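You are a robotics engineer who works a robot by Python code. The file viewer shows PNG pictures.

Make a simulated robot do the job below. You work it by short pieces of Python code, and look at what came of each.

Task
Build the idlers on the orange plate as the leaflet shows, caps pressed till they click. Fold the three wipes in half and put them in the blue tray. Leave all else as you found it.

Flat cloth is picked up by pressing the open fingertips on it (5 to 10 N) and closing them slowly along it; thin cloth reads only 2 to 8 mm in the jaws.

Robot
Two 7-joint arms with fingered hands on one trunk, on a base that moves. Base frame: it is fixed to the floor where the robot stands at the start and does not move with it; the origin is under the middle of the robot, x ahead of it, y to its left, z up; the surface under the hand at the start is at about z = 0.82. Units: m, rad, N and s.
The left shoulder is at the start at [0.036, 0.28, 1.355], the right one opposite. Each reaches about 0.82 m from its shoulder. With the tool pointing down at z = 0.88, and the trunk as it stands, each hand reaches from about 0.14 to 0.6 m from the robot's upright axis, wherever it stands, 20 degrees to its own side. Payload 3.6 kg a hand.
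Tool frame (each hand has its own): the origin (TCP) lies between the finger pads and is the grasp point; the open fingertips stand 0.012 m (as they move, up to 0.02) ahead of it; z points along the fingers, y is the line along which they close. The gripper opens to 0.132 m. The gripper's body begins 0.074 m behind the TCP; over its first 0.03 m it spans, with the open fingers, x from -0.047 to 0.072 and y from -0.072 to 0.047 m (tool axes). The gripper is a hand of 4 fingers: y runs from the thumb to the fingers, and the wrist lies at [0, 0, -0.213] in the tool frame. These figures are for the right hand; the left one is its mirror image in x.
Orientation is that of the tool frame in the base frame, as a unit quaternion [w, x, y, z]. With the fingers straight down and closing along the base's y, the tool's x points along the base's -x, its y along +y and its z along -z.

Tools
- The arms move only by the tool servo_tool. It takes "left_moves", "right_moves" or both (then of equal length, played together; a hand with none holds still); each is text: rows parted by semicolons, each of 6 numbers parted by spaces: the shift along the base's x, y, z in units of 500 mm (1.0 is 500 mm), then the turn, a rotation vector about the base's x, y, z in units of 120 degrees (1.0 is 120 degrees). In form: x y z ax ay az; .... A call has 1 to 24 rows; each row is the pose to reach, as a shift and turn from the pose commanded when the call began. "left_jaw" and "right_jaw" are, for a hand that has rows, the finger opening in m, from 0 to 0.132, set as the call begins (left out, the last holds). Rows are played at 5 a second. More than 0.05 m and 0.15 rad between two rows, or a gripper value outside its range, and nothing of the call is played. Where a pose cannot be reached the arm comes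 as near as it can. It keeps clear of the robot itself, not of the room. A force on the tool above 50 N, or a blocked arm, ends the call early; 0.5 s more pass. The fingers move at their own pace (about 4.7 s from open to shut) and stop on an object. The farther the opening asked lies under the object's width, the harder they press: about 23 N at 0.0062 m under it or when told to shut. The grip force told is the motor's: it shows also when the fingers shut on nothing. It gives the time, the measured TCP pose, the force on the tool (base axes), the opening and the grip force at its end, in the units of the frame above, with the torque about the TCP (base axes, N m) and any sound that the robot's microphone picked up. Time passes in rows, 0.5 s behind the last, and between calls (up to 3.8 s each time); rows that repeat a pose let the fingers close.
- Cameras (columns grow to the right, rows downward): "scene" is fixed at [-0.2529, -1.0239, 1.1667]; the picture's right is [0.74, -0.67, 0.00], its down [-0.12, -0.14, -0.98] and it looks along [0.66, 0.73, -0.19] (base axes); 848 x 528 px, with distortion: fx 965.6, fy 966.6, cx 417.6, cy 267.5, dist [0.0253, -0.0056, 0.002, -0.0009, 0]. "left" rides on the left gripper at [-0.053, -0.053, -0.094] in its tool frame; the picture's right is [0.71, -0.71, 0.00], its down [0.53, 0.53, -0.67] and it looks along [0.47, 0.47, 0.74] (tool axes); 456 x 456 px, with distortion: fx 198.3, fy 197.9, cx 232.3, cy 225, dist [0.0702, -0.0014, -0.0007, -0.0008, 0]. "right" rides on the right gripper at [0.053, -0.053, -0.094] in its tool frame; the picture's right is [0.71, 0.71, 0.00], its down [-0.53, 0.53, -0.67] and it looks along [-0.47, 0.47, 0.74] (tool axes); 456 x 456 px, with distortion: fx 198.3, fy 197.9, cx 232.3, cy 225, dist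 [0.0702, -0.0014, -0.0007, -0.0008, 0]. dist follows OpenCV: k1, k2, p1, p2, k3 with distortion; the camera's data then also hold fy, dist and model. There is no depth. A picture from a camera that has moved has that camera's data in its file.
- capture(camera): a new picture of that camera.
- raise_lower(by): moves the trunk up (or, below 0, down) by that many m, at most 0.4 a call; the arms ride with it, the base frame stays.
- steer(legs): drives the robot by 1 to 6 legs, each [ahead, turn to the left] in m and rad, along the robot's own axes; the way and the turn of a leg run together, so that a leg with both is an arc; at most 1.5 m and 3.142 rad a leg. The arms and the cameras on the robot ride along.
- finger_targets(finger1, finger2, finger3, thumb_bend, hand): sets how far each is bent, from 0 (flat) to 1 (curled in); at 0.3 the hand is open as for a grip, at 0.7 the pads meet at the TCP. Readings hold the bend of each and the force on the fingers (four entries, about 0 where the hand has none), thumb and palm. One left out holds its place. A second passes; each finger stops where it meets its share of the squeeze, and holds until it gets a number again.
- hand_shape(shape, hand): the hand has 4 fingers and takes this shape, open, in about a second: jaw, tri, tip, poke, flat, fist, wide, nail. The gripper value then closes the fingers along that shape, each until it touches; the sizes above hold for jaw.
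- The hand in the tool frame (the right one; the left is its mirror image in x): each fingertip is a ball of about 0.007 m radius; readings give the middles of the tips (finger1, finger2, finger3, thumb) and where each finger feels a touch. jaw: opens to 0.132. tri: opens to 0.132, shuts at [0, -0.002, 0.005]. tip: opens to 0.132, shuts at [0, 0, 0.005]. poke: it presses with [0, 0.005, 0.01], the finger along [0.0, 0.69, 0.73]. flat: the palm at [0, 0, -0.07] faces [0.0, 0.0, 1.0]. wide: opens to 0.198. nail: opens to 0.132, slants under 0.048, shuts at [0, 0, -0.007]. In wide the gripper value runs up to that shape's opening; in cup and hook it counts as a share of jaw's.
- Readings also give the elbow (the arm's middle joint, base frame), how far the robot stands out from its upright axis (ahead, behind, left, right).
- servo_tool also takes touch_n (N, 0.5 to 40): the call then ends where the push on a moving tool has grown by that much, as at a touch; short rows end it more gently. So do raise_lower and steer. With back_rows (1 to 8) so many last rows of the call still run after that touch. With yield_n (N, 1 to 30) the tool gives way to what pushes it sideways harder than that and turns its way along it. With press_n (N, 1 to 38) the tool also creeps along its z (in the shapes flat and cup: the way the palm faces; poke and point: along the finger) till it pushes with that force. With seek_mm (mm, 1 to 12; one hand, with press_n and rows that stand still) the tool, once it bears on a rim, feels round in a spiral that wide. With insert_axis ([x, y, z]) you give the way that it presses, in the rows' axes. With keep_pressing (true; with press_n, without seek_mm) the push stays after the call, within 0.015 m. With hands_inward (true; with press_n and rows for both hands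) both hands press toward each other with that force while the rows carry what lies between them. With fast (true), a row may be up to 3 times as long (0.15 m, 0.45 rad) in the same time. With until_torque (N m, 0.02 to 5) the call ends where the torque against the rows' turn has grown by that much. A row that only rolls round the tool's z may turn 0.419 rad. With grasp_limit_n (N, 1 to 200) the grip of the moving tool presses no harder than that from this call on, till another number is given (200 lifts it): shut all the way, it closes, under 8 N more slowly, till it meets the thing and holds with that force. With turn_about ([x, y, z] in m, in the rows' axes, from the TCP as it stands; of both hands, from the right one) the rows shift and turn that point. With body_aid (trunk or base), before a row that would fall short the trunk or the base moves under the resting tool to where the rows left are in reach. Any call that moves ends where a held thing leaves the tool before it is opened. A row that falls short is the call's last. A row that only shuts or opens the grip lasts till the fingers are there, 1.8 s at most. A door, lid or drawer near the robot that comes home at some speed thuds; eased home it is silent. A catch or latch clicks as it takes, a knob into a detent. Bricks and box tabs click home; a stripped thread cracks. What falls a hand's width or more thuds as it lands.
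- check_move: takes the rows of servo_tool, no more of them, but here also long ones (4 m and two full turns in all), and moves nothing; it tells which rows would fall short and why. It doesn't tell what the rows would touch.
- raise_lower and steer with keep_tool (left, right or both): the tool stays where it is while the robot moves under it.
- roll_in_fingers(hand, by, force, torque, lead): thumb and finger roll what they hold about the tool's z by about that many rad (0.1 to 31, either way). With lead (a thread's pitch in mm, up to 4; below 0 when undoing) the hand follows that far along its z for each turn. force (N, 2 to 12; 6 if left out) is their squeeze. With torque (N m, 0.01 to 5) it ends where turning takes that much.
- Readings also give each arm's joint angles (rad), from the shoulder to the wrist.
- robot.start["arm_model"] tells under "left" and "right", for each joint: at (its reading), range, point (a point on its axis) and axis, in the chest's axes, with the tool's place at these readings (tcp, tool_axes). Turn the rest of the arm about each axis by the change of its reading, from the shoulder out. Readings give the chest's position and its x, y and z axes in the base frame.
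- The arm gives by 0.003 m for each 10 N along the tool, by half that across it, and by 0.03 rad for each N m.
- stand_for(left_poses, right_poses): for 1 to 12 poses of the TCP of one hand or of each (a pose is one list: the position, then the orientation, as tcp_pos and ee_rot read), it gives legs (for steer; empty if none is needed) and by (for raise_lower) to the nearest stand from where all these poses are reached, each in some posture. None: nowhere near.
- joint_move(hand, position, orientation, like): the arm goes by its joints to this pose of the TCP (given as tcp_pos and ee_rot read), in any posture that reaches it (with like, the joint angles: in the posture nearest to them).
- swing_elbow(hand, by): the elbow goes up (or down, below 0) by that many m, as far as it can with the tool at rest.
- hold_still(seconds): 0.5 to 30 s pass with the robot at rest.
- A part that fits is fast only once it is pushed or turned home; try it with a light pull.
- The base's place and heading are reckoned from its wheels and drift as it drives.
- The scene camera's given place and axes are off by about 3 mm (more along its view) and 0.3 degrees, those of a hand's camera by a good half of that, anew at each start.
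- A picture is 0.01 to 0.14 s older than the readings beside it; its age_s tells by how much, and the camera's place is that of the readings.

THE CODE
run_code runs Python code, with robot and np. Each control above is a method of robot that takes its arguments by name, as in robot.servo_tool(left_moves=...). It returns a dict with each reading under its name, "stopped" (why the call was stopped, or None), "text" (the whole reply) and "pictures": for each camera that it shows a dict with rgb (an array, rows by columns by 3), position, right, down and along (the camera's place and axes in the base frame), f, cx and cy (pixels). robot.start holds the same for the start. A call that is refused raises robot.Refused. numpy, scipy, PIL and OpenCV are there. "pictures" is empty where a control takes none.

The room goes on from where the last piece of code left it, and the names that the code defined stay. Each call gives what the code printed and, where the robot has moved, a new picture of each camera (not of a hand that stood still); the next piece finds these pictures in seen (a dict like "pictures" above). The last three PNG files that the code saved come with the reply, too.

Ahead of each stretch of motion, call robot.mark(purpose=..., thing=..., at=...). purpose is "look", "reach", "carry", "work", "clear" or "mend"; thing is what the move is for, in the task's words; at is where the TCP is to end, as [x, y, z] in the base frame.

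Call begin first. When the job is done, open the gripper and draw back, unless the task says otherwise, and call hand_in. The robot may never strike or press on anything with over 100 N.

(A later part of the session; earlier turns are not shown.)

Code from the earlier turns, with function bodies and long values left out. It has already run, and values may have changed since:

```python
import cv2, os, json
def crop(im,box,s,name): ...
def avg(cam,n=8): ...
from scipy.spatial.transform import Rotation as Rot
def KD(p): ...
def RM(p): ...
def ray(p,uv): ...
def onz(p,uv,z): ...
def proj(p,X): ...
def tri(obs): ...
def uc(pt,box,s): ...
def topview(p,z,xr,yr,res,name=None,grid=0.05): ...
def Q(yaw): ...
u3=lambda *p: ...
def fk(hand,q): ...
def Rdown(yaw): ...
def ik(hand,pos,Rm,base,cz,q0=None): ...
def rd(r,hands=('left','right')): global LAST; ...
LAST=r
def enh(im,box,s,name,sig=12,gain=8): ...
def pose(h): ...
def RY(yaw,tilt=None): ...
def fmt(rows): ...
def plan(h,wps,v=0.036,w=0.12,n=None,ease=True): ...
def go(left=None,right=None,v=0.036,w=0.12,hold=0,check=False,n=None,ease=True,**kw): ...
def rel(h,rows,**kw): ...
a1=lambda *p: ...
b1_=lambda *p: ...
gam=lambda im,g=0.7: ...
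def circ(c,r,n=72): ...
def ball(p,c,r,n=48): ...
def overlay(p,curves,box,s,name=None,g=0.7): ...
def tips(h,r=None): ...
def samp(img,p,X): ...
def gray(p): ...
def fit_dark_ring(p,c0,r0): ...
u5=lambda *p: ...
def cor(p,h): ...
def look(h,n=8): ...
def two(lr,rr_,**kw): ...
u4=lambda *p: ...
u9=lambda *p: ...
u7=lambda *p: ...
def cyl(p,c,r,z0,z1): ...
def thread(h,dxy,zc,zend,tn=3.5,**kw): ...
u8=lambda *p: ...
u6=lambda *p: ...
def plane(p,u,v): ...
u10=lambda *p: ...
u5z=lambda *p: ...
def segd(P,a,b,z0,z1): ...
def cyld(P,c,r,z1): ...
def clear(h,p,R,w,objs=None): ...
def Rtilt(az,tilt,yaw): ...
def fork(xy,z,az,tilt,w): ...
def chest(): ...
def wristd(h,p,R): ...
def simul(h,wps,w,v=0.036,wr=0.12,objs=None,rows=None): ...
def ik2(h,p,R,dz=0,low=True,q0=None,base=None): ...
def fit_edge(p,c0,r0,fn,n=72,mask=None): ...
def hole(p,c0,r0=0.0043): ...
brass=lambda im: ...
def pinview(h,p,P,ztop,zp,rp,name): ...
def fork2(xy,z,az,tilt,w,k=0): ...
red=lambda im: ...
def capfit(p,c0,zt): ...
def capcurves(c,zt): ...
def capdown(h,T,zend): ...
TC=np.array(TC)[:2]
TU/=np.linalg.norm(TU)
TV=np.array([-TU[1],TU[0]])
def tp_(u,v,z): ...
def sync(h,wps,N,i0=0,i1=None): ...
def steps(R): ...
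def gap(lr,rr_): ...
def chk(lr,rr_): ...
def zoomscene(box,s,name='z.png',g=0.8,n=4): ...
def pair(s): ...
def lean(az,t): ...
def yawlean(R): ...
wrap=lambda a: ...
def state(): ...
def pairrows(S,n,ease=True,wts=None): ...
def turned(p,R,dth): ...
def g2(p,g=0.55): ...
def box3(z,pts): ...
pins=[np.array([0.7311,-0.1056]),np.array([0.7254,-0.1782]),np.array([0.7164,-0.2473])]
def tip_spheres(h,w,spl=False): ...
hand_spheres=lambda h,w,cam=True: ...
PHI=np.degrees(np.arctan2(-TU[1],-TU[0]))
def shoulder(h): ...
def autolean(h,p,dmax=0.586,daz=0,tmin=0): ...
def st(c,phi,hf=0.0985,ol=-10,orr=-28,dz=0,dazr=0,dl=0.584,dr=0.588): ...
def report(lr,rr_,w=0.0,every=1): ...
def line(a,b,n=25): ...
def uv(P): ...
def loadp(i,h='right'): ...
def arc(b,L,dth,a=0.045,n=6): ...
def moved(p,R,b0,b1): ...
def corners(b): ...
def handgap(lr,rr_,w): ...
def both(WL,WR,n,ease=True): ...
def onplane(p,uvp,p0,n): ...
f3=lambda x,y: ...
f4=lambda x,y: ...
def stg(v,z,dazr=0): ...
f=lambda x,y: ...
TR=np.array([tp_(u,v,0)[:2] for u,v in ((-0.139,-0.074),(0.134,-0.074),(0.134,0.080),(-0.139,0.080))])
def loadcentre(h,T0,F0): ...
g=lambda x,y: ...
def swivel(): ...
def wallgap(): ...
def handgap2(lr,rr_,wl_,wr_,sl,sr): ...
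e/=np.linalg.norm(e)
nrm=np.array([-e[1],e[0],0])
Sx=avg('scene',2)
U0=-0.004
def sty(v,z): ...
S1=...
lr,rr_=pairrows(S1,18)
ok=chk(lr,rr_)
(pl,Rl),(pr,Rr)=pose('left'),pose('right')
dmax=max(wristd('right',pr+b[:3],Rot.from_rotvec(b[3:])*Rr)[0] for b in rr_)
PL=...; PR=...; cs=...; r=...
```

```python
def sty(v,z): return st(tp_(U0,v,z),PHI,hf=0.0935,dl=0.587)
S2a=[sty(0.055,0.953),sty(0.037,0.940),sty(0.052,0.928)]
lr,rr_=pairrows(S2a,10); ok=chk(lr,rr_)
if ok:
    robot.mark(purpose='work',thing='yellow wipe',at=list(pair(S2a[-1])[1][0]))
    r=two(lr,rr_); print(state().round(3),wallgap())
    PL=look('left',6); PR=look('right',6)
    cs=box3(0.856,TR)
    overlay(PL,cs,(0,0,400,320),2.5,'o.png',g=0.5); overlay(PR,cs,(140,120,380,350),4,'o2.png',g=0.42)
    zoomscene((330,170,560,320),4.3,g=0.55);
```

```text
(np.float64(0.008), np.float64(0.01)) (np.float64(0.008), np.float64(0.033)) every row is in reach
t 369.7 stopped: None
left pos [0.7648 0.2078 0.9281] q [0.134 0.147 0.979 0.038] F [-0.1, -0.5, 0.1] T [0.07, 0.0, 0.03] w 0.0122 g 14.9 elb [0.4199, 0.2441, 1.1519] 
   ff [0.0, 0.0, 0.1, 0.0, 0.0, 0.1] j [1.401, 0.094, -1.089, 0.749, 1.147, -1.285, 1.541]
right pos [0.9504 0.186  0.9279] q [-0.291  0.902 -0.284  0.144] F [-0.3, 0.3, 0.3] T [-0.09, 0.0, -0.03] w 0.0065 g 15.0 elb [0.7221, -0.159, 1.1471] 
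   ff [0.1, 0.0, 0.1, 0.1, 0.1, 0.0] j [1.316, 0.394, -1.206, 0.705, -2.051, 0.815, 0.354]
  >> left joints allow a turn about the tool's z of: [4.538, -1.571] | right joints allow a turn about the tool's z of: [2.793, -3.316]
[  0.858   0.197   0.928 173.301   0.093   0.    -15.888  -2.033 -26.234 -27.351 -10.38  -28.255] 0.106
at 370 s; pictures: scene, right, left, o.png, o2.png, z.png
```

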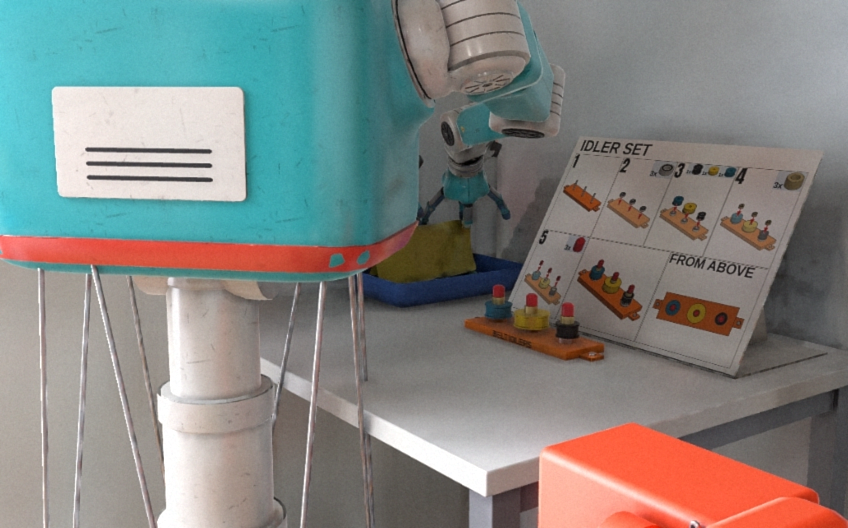

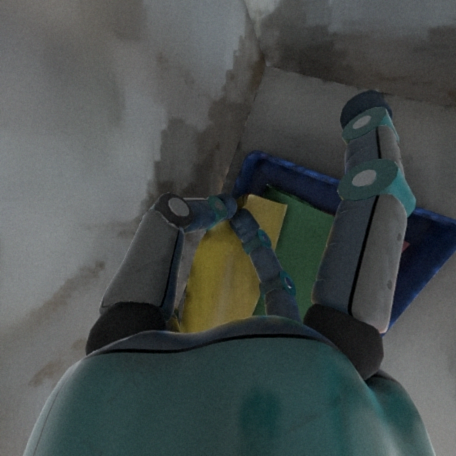

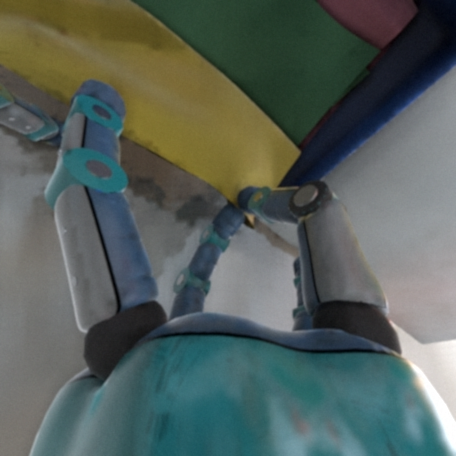

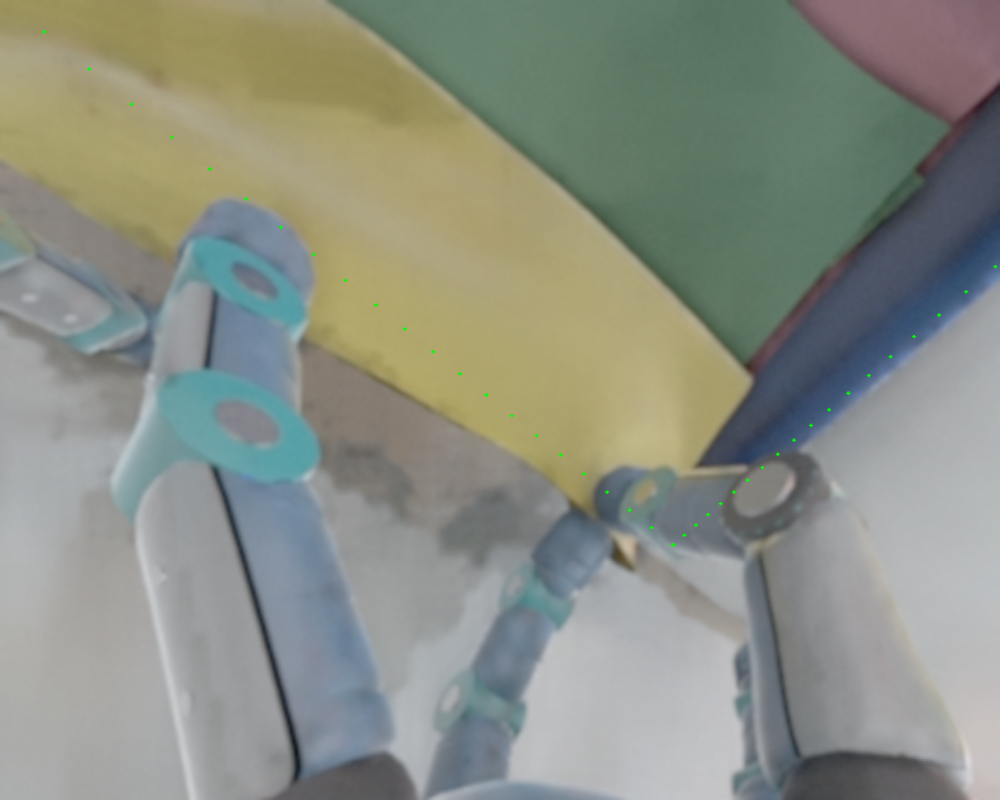

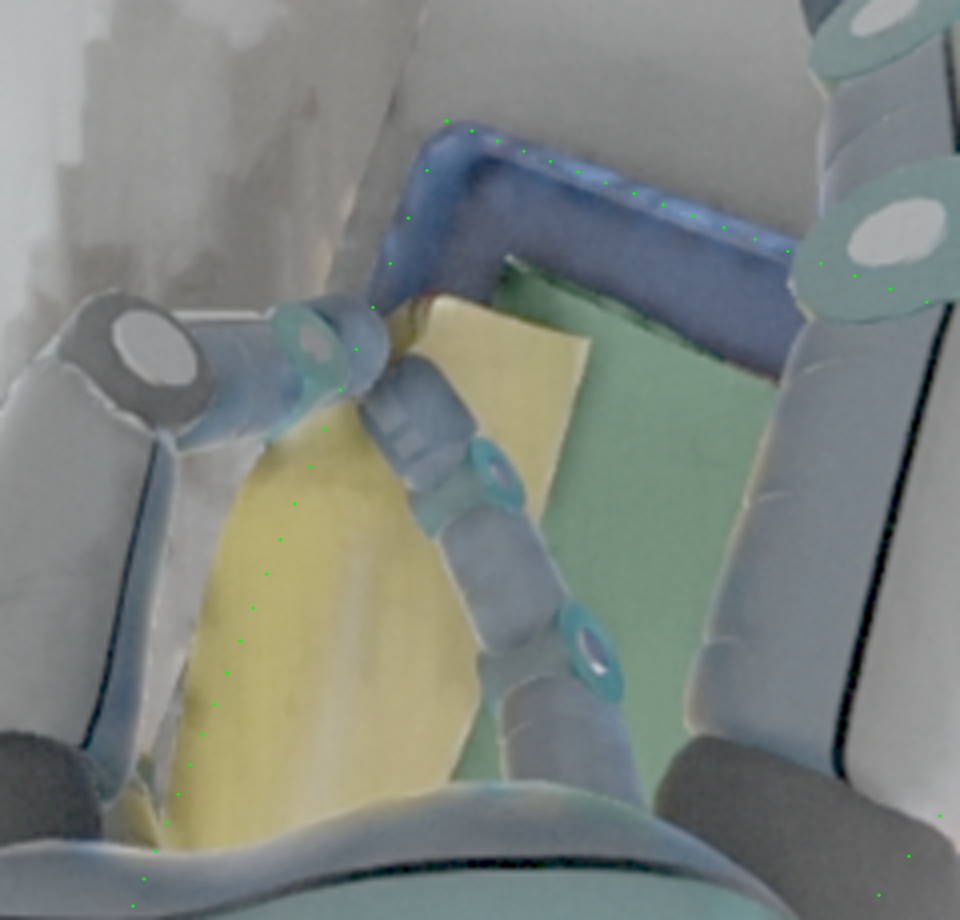

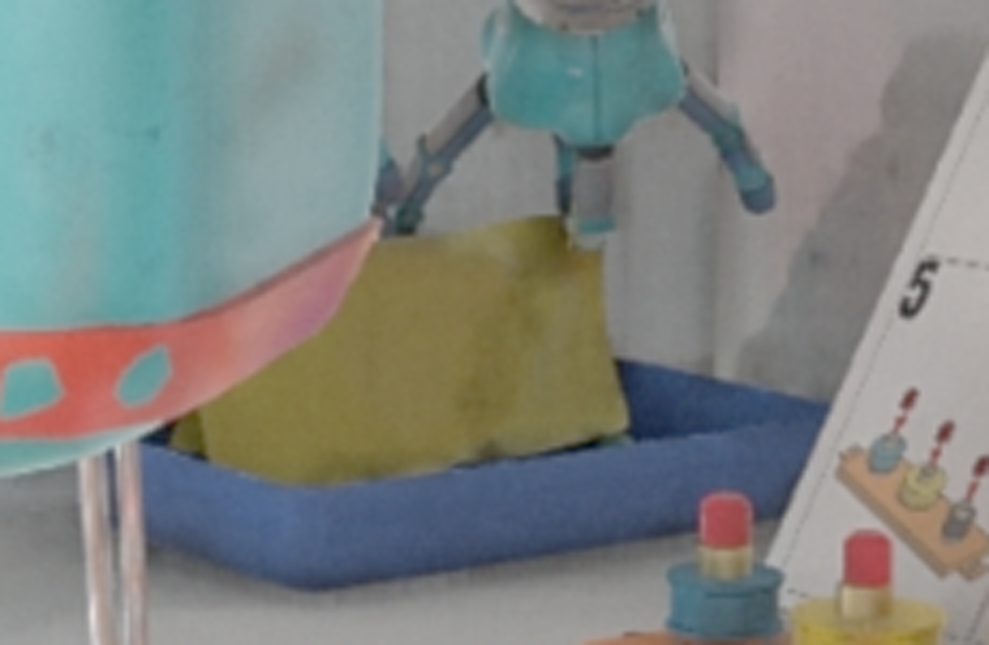

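```python
f=lambda x,y:((x+.5)/2.5-.5,(y+.5)/2.5-.5); g=lambda x,y:((x+.5)/4-.5+140,(y+.5)/4-.5+120)
for z in (0.833,0.84):
    print(z,'L',[uv(onz(PL,f(*q),z)) for q in ((753,382),(560,180),(335,5))],'R',[uv(onz(PR,g(*q),z)) for q in ((590,340),(541,520),(450,778))])
print('green fold corner',uv(onz(PR,g(510,256),0.832)))
```

```text
0.833 L [array([-0.121,  0.022]), array([-0.032,  0.018]), array([0.042, 0.027])] R [array([0.1  , 0.031]), array([0.052, 0.022]), array([-0.032,  0.012])]
0.84 L [array([-0.119,  0.021]), array([-0.033,  0.017]), array([0.038, 0.025])] R [array([0.101, 0.031]), array([0.054, 0.021]), array([-0.026,  0.012])]
green fold corner [0.111 0.059]
at 370 s; pictures: none, as the robot has not moved
```

```python
S2b=[sty(0.038,0.916),sty(0.010,0.896),sty(-0.012,0.880),sty(-0.029,0.865)]
lr,rr_=pairrows(S2b,13); ok=chk(lr,rr_); report(lr[-1:],rr_[-1:])
if ok:
    robot.mark(purpose='carry',thing='yellow wipe',at=list(pair(S2b[-1])[1][0]))
    r=two(lr,rr_); print(state().round(3))
    PL=look('left',6); PR=look('right',6)
    overlay(PL,cs,(0,0,400,320),2.5,'o.png',g=0.45); overlay(PR,cs,(40,50,360,370),3,'o2.png',g=0.42)
    zoomscene((350,200,560,320),4.7,g=0.55);
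```

```text
(np.float64(0.01), np.float64(0.007)) (np.float64(0.01), np.float64(0.03)) every row is in reach
0 [0.755 0.128 0.865] tray (18, 3) tab (18, 2) wall 133 [0.586, 0.211] | [0.941 0.106 0.865] tray (13, 1) tab (31, 2) leaf (65, 6) 0.587
t 372.8 stopped: None
left pos [0.7549 0.1277 0.8652] q [0.13  0.145 0.981 0.019] F [-0.1, -0.3, 0.0] T [0.04, -0.01, 0.01] w 0.0122 g 15.2 elb [0.4229, 0.204, 1.1161] 
   ff [0.1, 0.1, 0.0, 0.0, 0.0, 0.0] j [1.314, -0.052, -1.134, 0.733, 1.068, -1.215, 1.665]
right pos [0.941  0.1046 0.8644] q [-0.159  0.938 -0.295  0.091] F [-0.7, 0.5, 0.5] T [-0.1, -0.06, -0.04] w 0.0065 g 15.4 elb [0.7319, -0.1849, 1.1301] 
   ff [0.1, 0.0, 0.0, 0.1, 0.0, 0.1] j [1.241, 0.461, -1.206, 0.716, -1.902, 1.021, 0.197]
  >> left joints allow a turn about the tool's z of: [4.712, -1.396] | right joints allow a turn about the tool's z of: [2.967, -3.142]
[  0.848   0.116   0.865 172.924   0.094   0.    -15.094   0.024 -15.498 -14.33   -9.74  -27.841]
at 373 s; pictures: scene, right, left, o.png, o2.png, z.png
```

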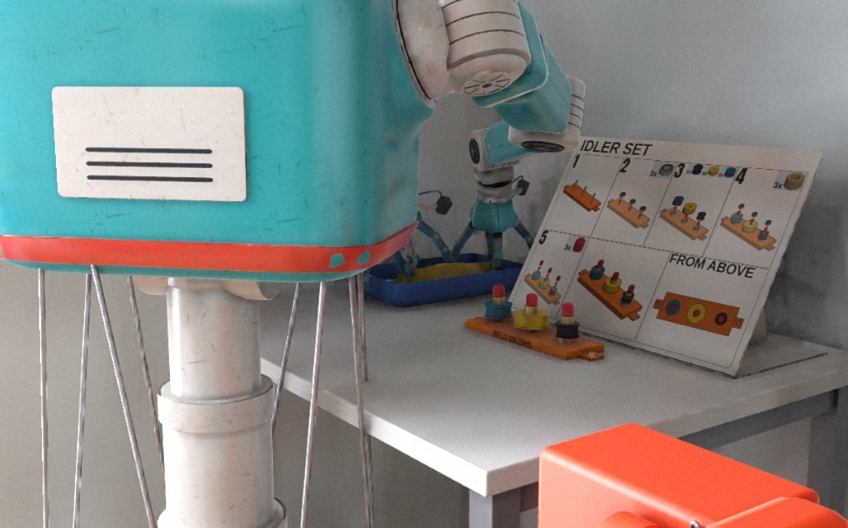

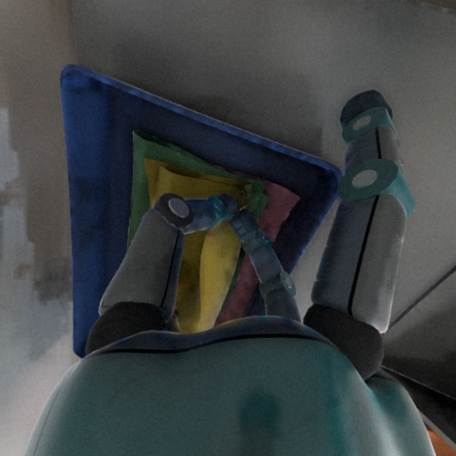

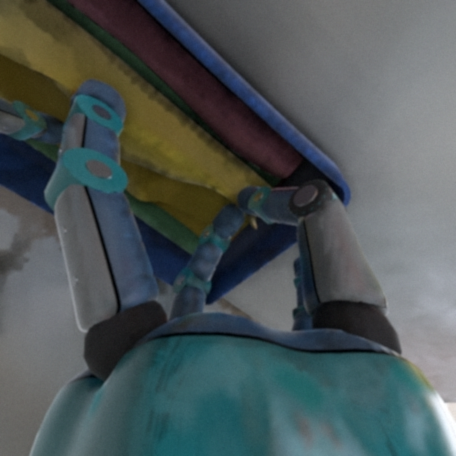

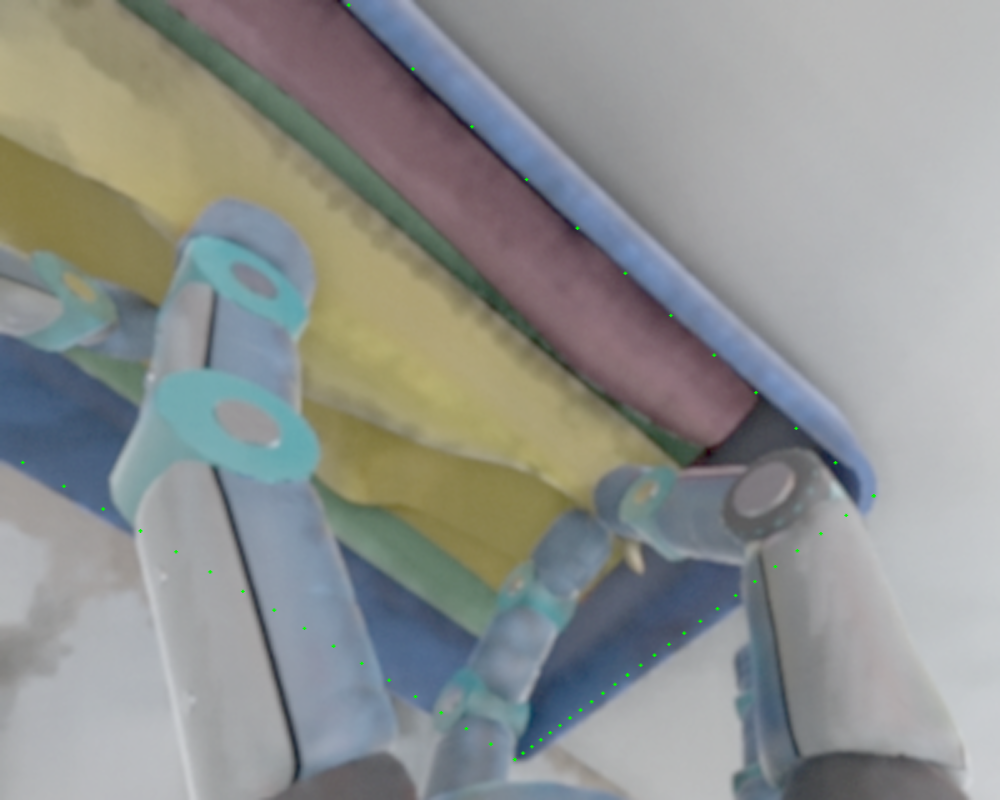

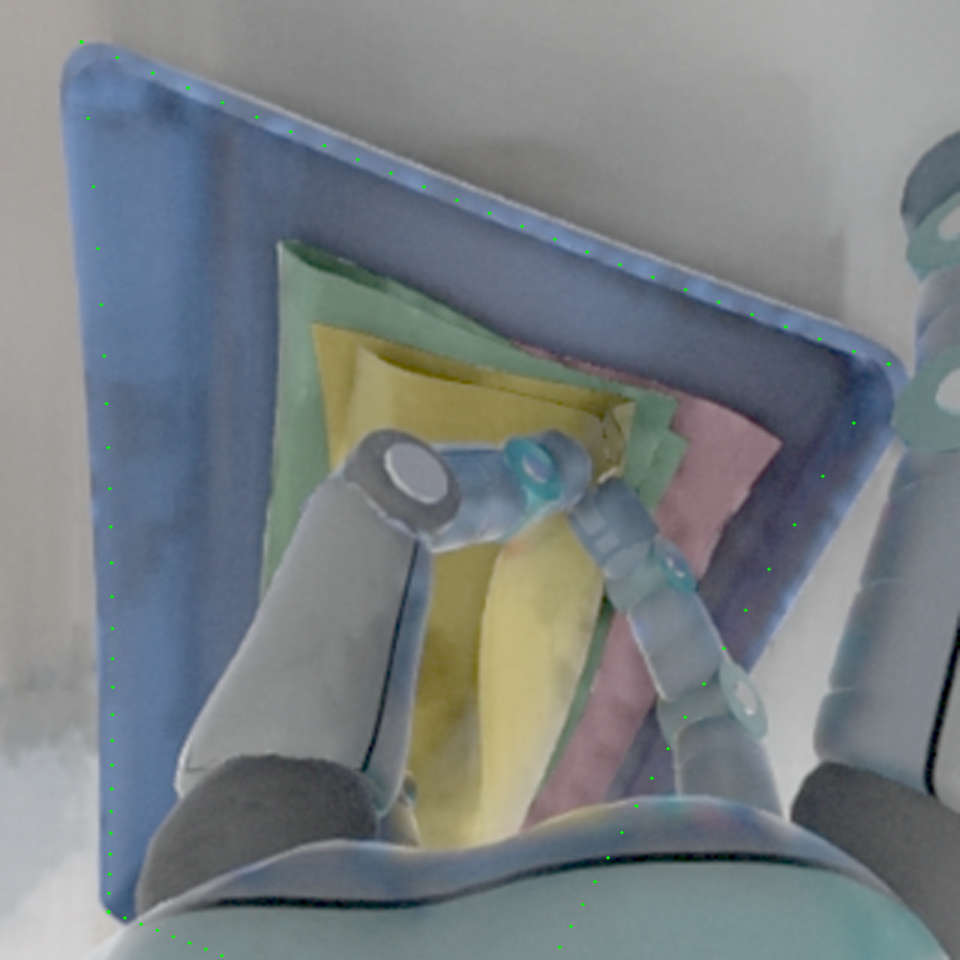

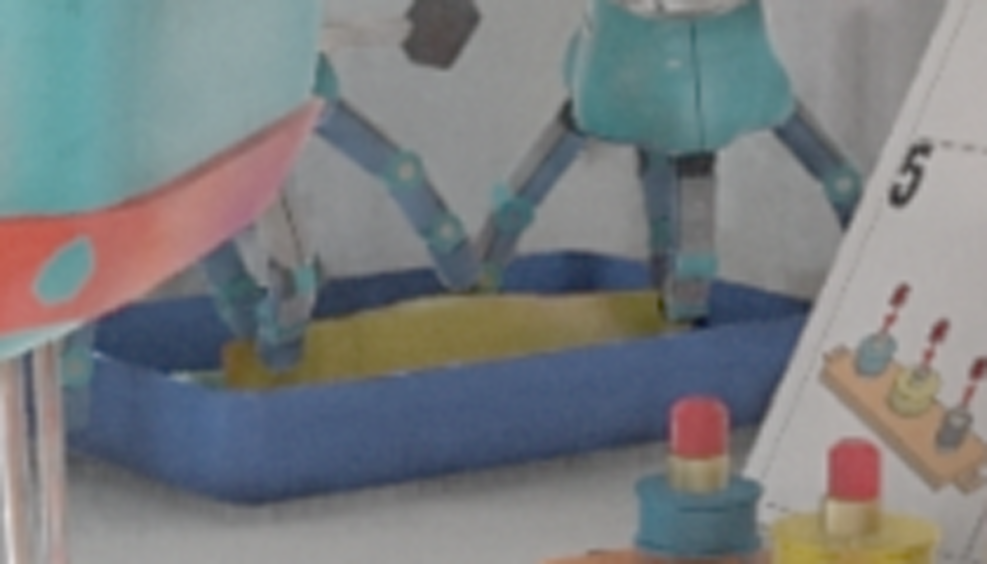

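```python
PL=look('left',16); PR=look('right',16)
overlay(PR,[],(120,120,270,240),6.5,'o2.png',g=0.38); overlay(PL,[],(90,140,270,270),5.5,'o.png',g=0.42)
g=lambda x,y:((x+.5)/3-.5+40,(y+.5)/3-.5+50); f=lambda x,y:((x+.5)/2.5-.5,(y+.5)/2.5-.5)
for z in (0.832,0.838):
    print(z,'R bottom',uv(onz(PR,g(312,324),z)),'top',uv(onz(PR,g(358,347),z)),'green corners',uv(onz(PR,g(675,397),z-0.004)),uv(onz(PR,g(686,440),z-0.004)),'L',[uv(onz(PL,f(*q),z)) for q in ((497,590),(520,575),(380,505),(320,478))])
```

```text
0.832 R bottom [0.094 0.048] top [0.093 0.036] green corners [ 0.11  -0.042] [ 0.101 -0.049] L [array([-0.093,  0.035]), array([-0.096,  0.023]), array([-0.044,  0.034]), array([-0.024,  0.039])]
0.838 R bottom [0.096 0.045] top [0.095 0.033] green corners [ 0.111 -0.042] [ 0.102 -0.049] L [array([-0.093,  0.029]), array([-0.095,  0.017]), array([-0.046,  0.028]), array([-0.026,  0.033])]
at 373 s; pictures: o2.png, o.png
```

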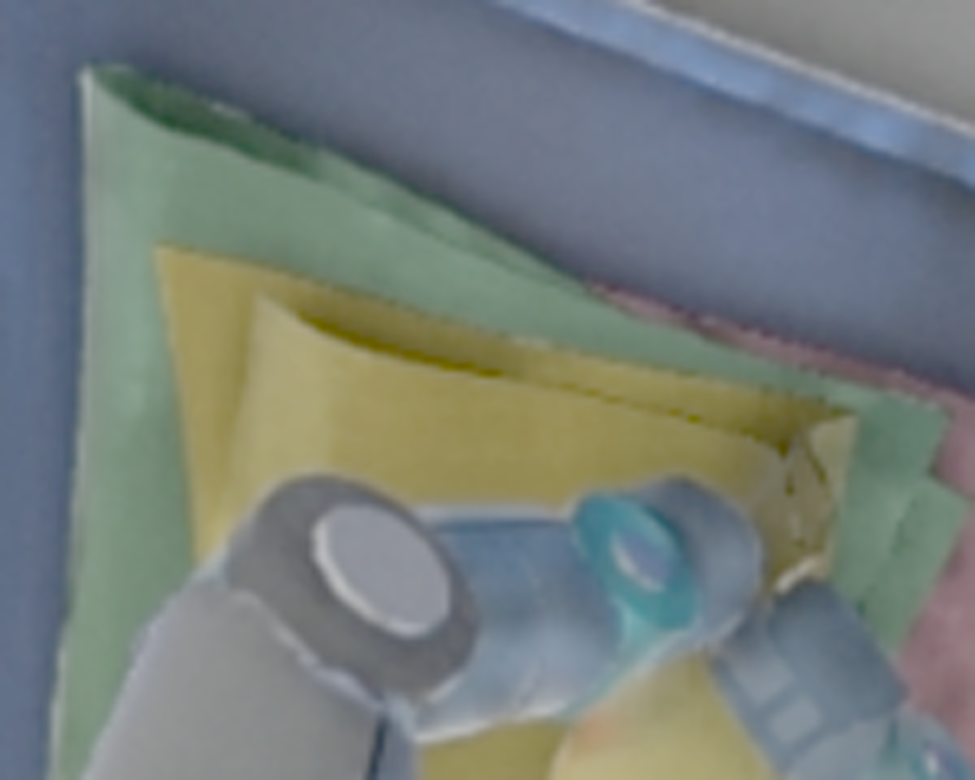

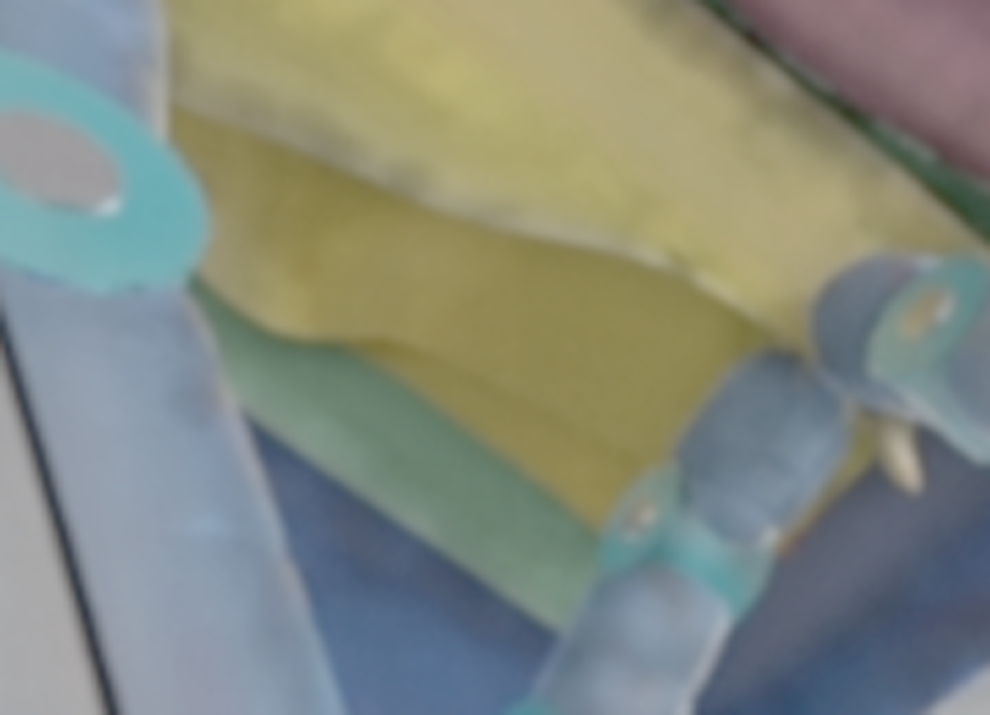

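```python
print(TC,TU,TV)
from PIL import Image
for c in ('left','right','scene'):
    r=robot.capture(camera=c)
    p=r['pictures'][c]
    im=Image.fromarray(p['rgb'])
    if c!='scene': im=im.resize((912,912),Image.LANCZOS)
    im.save(f'now_{c}.png')
print(r['text'])
```

```text
[0.8555 0.1451] [ 0.9927 -0.1209] [0.1209 0.9927]
taken
at 373 s; pictures: now_left.png, now_right.png, now_scene.png
```

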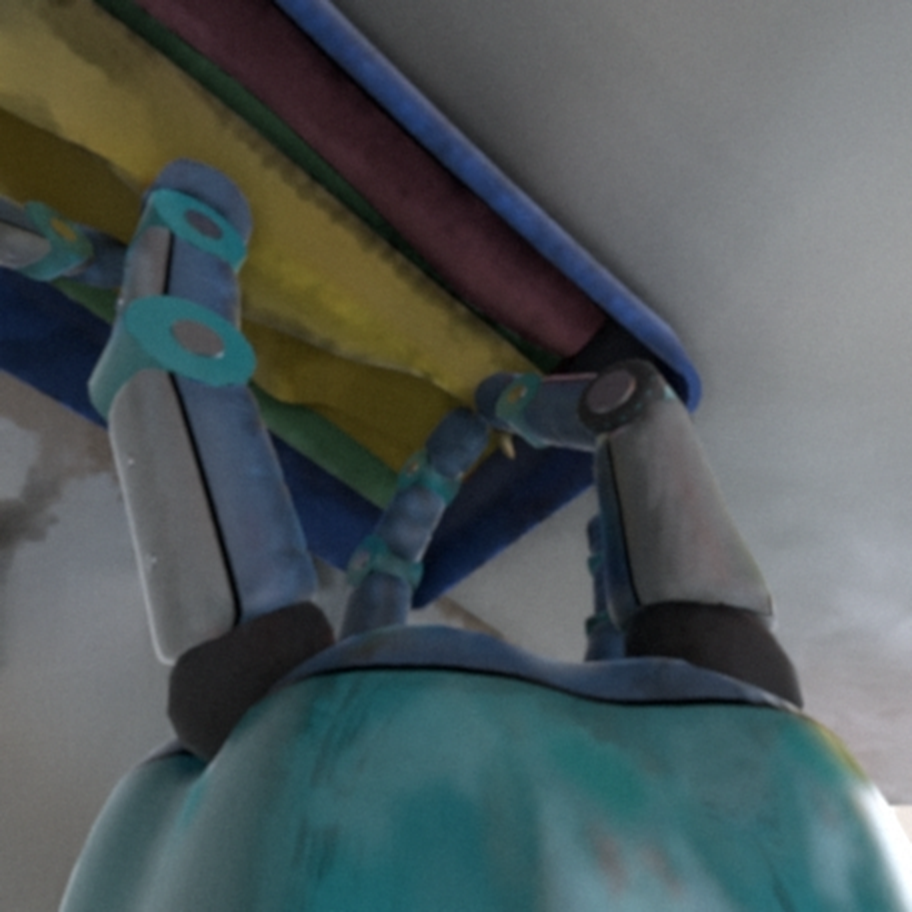

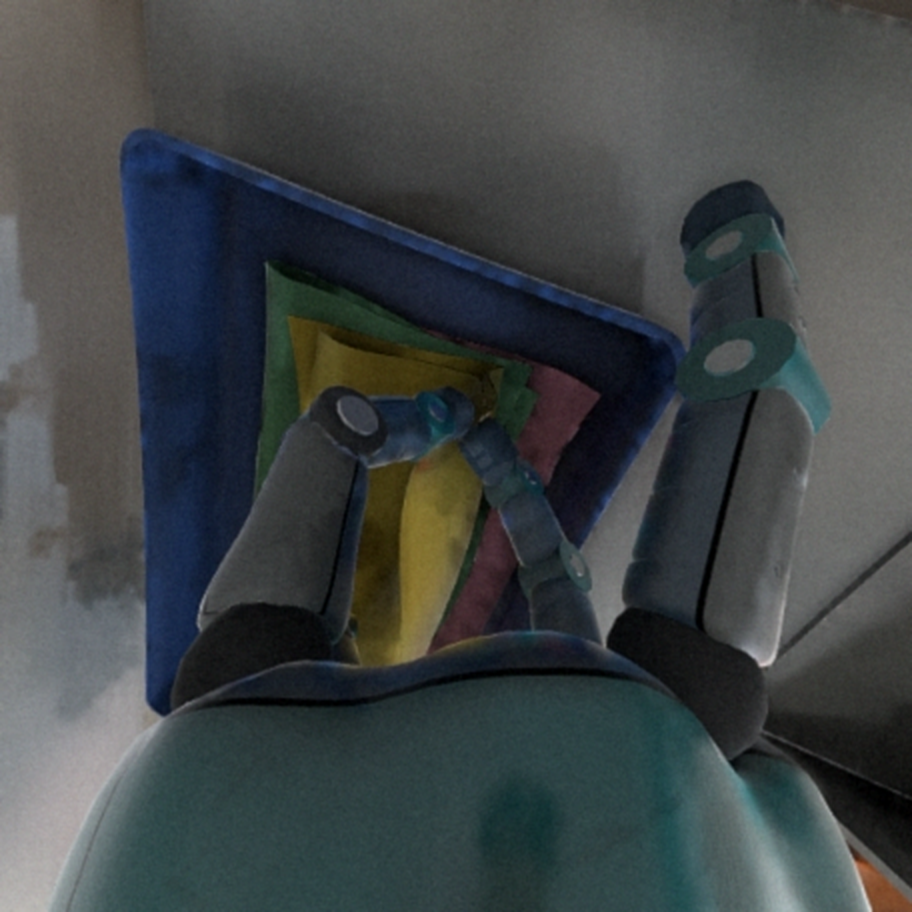

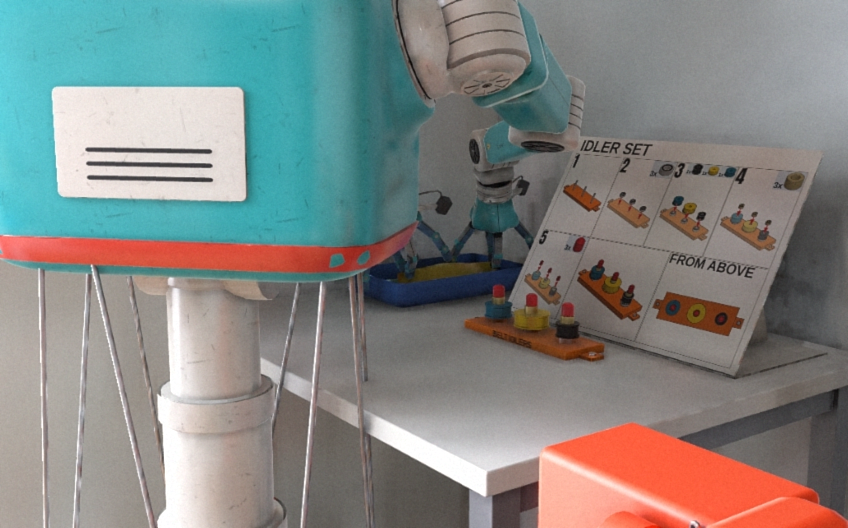

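```python
print(uv(pose('left')[0]),uv(pose('right')[0]))
pl=look('left');pr=look('right')
def crop(p,box,s,name,g=0.6):
    x0,y0,x1,y1=box
    Image.fromarray(cv2.resize(gam(p['rgb'],g)[y0:y1,x0:x1],None,fx=s,fy=s,interpolation=cv2.INTER_CUBIC)).save(name)
crop(pl,(0,0,360,310),3,'a.png')
crop(pr,(100,110,330,340),4,'b.png')
zoomscene((350,220,540,320),6,'z.png',g=0.6)
print(LAST['text'][:1800])
```

```text
[-0.098 -0.029] [ 0.09 -0.03]
t: 372.8
left_tcp_pos: [0.7549, 0.1277, 0.8652]
left_ee_rot: [0.13, 0.145, 0.981, 0.019]
left_contact_force: [-0.1, -0.3, 0.0]
left_wrist_torque: [0.04, -0.01, 0.01]
left_width: 0.0122
left_grip_force: 15.2
left_shape: tip
left_bend: [0.27, 0.74, 0.28, 0.65]
left_finger forces: [0.1, 0.1, 0.0, 0.0, 0.0, 0.0]
left_fingertips: [[-0.0756, 0.0001, 0.0039], [-0.0002, 0.0017, 0.0016], [0.0747, -0.0009, 0.004], [0.0, -0.0104, 0.003]]
left_joint angles: [1.314, -0.052, -1.134, 0.733, 1.068, -1.215, 1.665]
left_elbow: [0.4229, 0.204, 1.1161]
right_tcp_pos: [0.941, 0.1046, 0.8644]
right_ee_rot: [-0.159, 0.938, -0.295, 0.091]
right_contact_force: [-0.7, 0.5, 0.5]
right_wrist_torque: [-0.1, -0.06, -0.04]
right_width: 0.0065
right_grip_force: 15.4
right_shape: tip
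right_bend: [0.28, 0.71, 0.27, 0.68]
right_finger forces: [0.1, 0.0, 0.0, 0.1, 0.0, 0.1]
right_fingertips: [[0.0747, -0.0005, 0.0047], [-0.0003, 0.0054, 0.0024], [-0.0756, -0.0002, 0.0041], [0.0004, -0.006, 0.003]]
right_joint angles: [1.241, 0.461, -1.206, 0.716, -1.902, 1.021, 0.197]
right_elbow: [0.7319, -0.1849, 1.1301]
left joints allow a turn about the tool's z of: [4.712, -1.396]
right joints allow a turn about the tool's z of: [2.967, -3.142]
trunk travel left (down, up): [-0.478, 0.198]
robot x, y, heading: [0.2638, -0.1211, 0.629]
stands out: [0.73, 0.26, 0.36, 0.39]
chest position: [0.2677, -0.1176, 1.2008]
chest axes: [[0.8089, 0.5877, -0.0153], [-0.5878, 0.809, 0.0], [0.0124, 0.009, 0.9999]]
at 373 s; pictures: a.png, b.png, z.png
```

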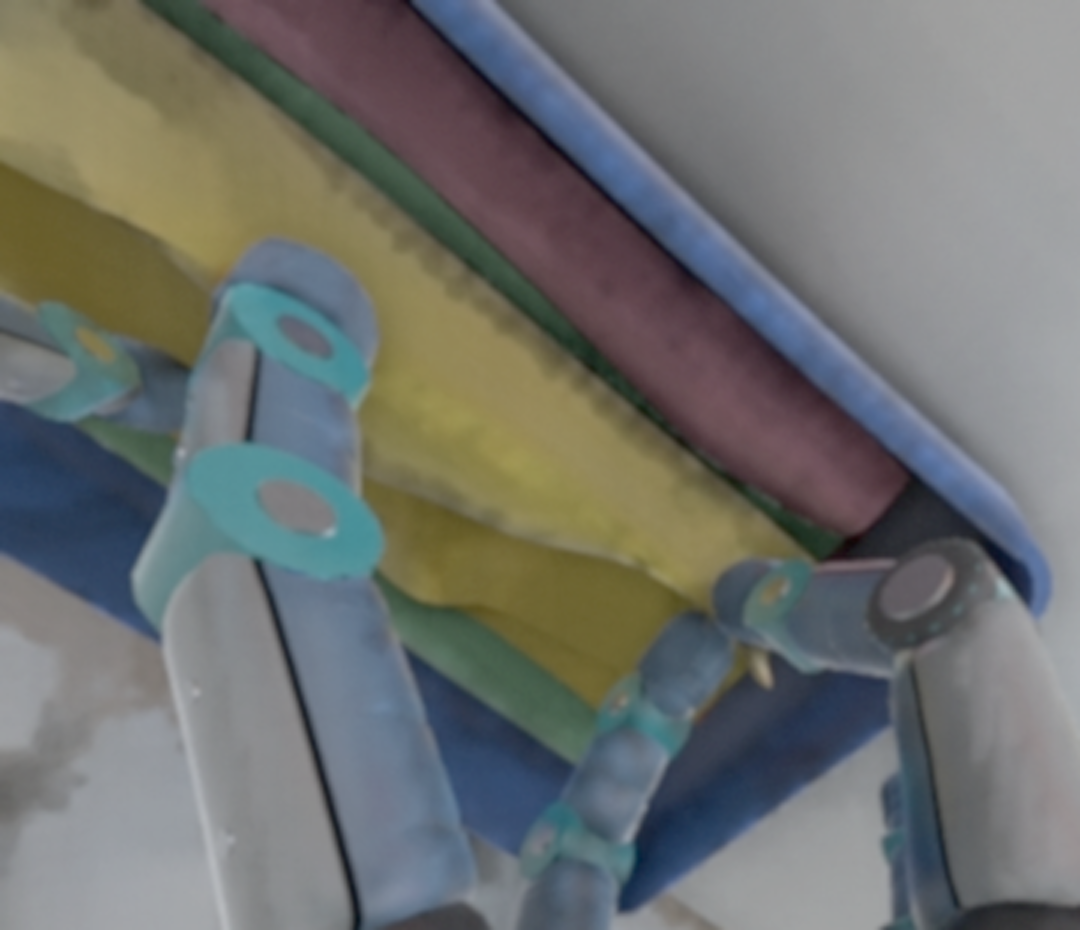

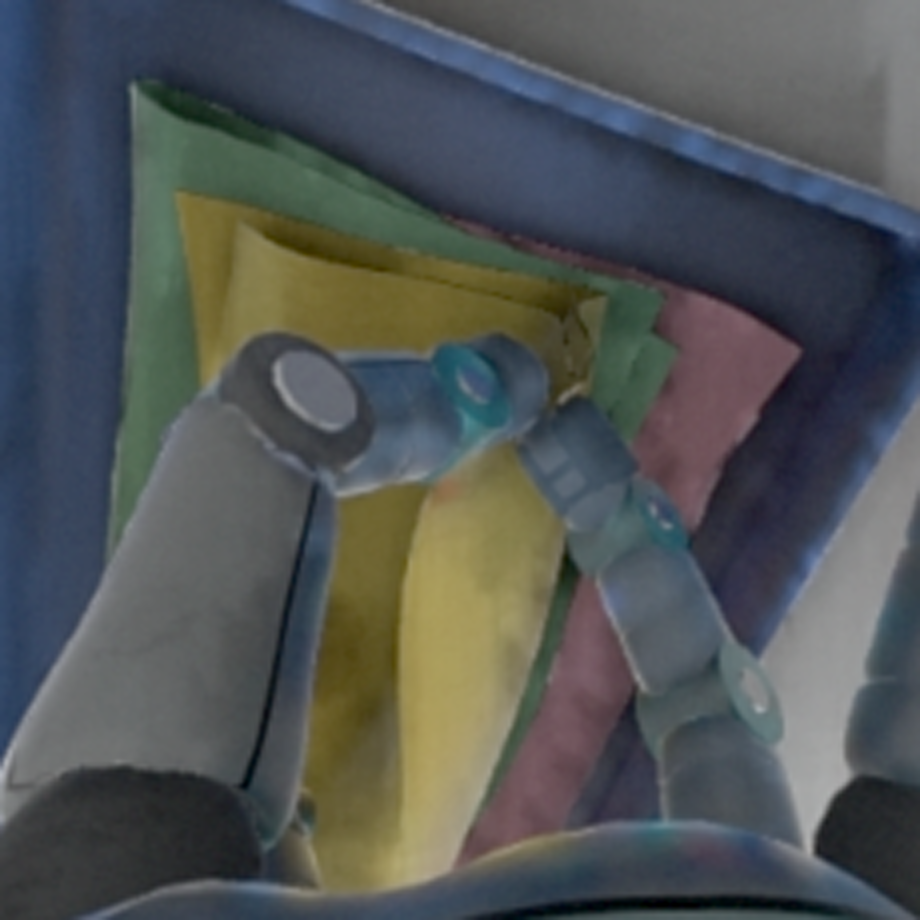

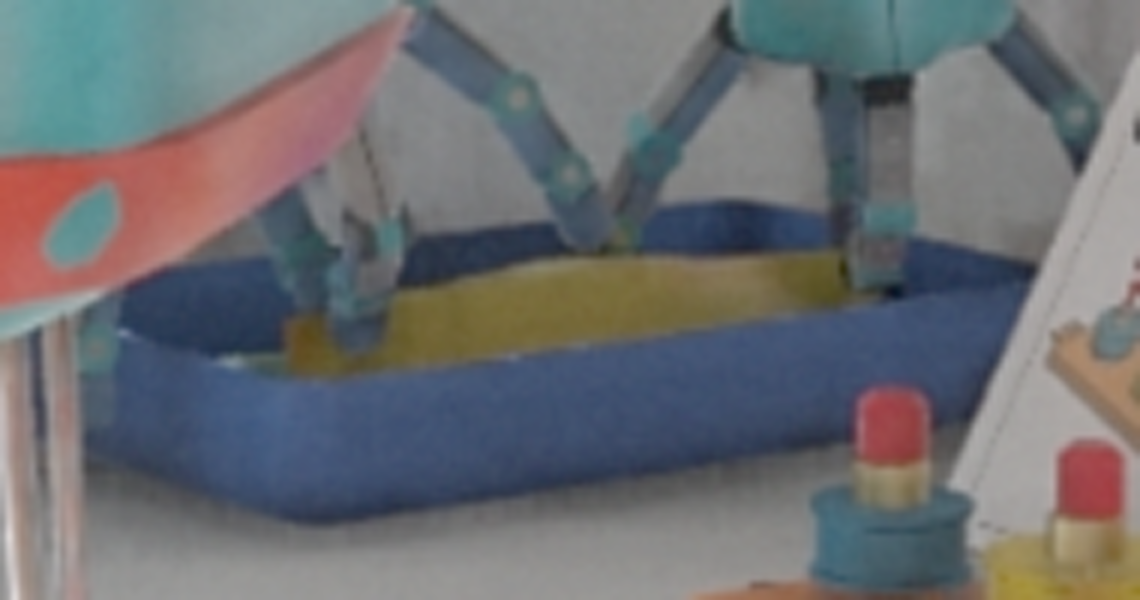

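```python
rows=[np.r_[TV*a,b] for a,b in ((-0.004,0.002),(-0.009,0.004),(-0.013,0.0055),(-0.016,0.006))]
robot.mark(purpose='work',thing='yellow wipe',at=list(map(float,pose('right')[0]+rows[-1])))
r=two(rows,rows)
print(uv(pose('left')[0]),uv(pose('right')[0]),wallgap())
pl=look('left');pr=look('right')
crop(pl,(0,0,360,310),3,'a.png')
crop(pr,(100,110,330,340),4,'b.png')
zoomscene((350,220,540,320),6,'z.png',g=0.6)
for k in ('left_contact_force','right_contact_force','left_finger forces','right_finger forces'): print(k,LAST.get(k))
```

```text
t 373.8 stopped: None
left pos [0.7536 0.1122 0.8707] q [0.13  0.145 0.981 0.019] F [0.0, -0.2, 0.0] T [0.02, 0.01, 0.01] w 0.0122 g 15.2 elb [0.424, 0.2002, 1.1169] 
   ff [0.0, 0.0, 0.0, 0.1, 0.0, 0.1] j [1.321, -0.065, -1.136, 0.763, 1.056, -1.234, 1.707]
right pos [0.9394 0.0889 0.8703] q [-0.158  0.938 -0.295  0.092] F [-0.4, 0.6, 0.4] T [-0.11, -0.04, -0.04] w 0.0065 g 15.0 elb [0.744, -0.21, 1.1319] 
   ff [0.0, 0.0, 0.1, 0.1, 0.0, 0.0] j [1.22, 0.546, -1.213, 0.862, -1.92, 1.042, 0.262]
  >> left joints allow a turn about the tool's z of: [4.712, -1.222] | right joints allow a turn about the tool's z of: [2.793, -3.316]
[-0.097 -0.045] [ 0.09  -0.046] 0.149
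left_contact_force [0.0, -0.2, 0.0]
right_contact_force [-0.4, 0.6, 0.4]
left_finger forces [0.0, 0.0, 0.0, 0.1, 0.0, 0.1]
right_finger forces [0.0, 0.0, 0.1, 0.1, 0.0, 0.0]
at 374 s; pictures: scene, right, left, a.png, b.png, z.png
```

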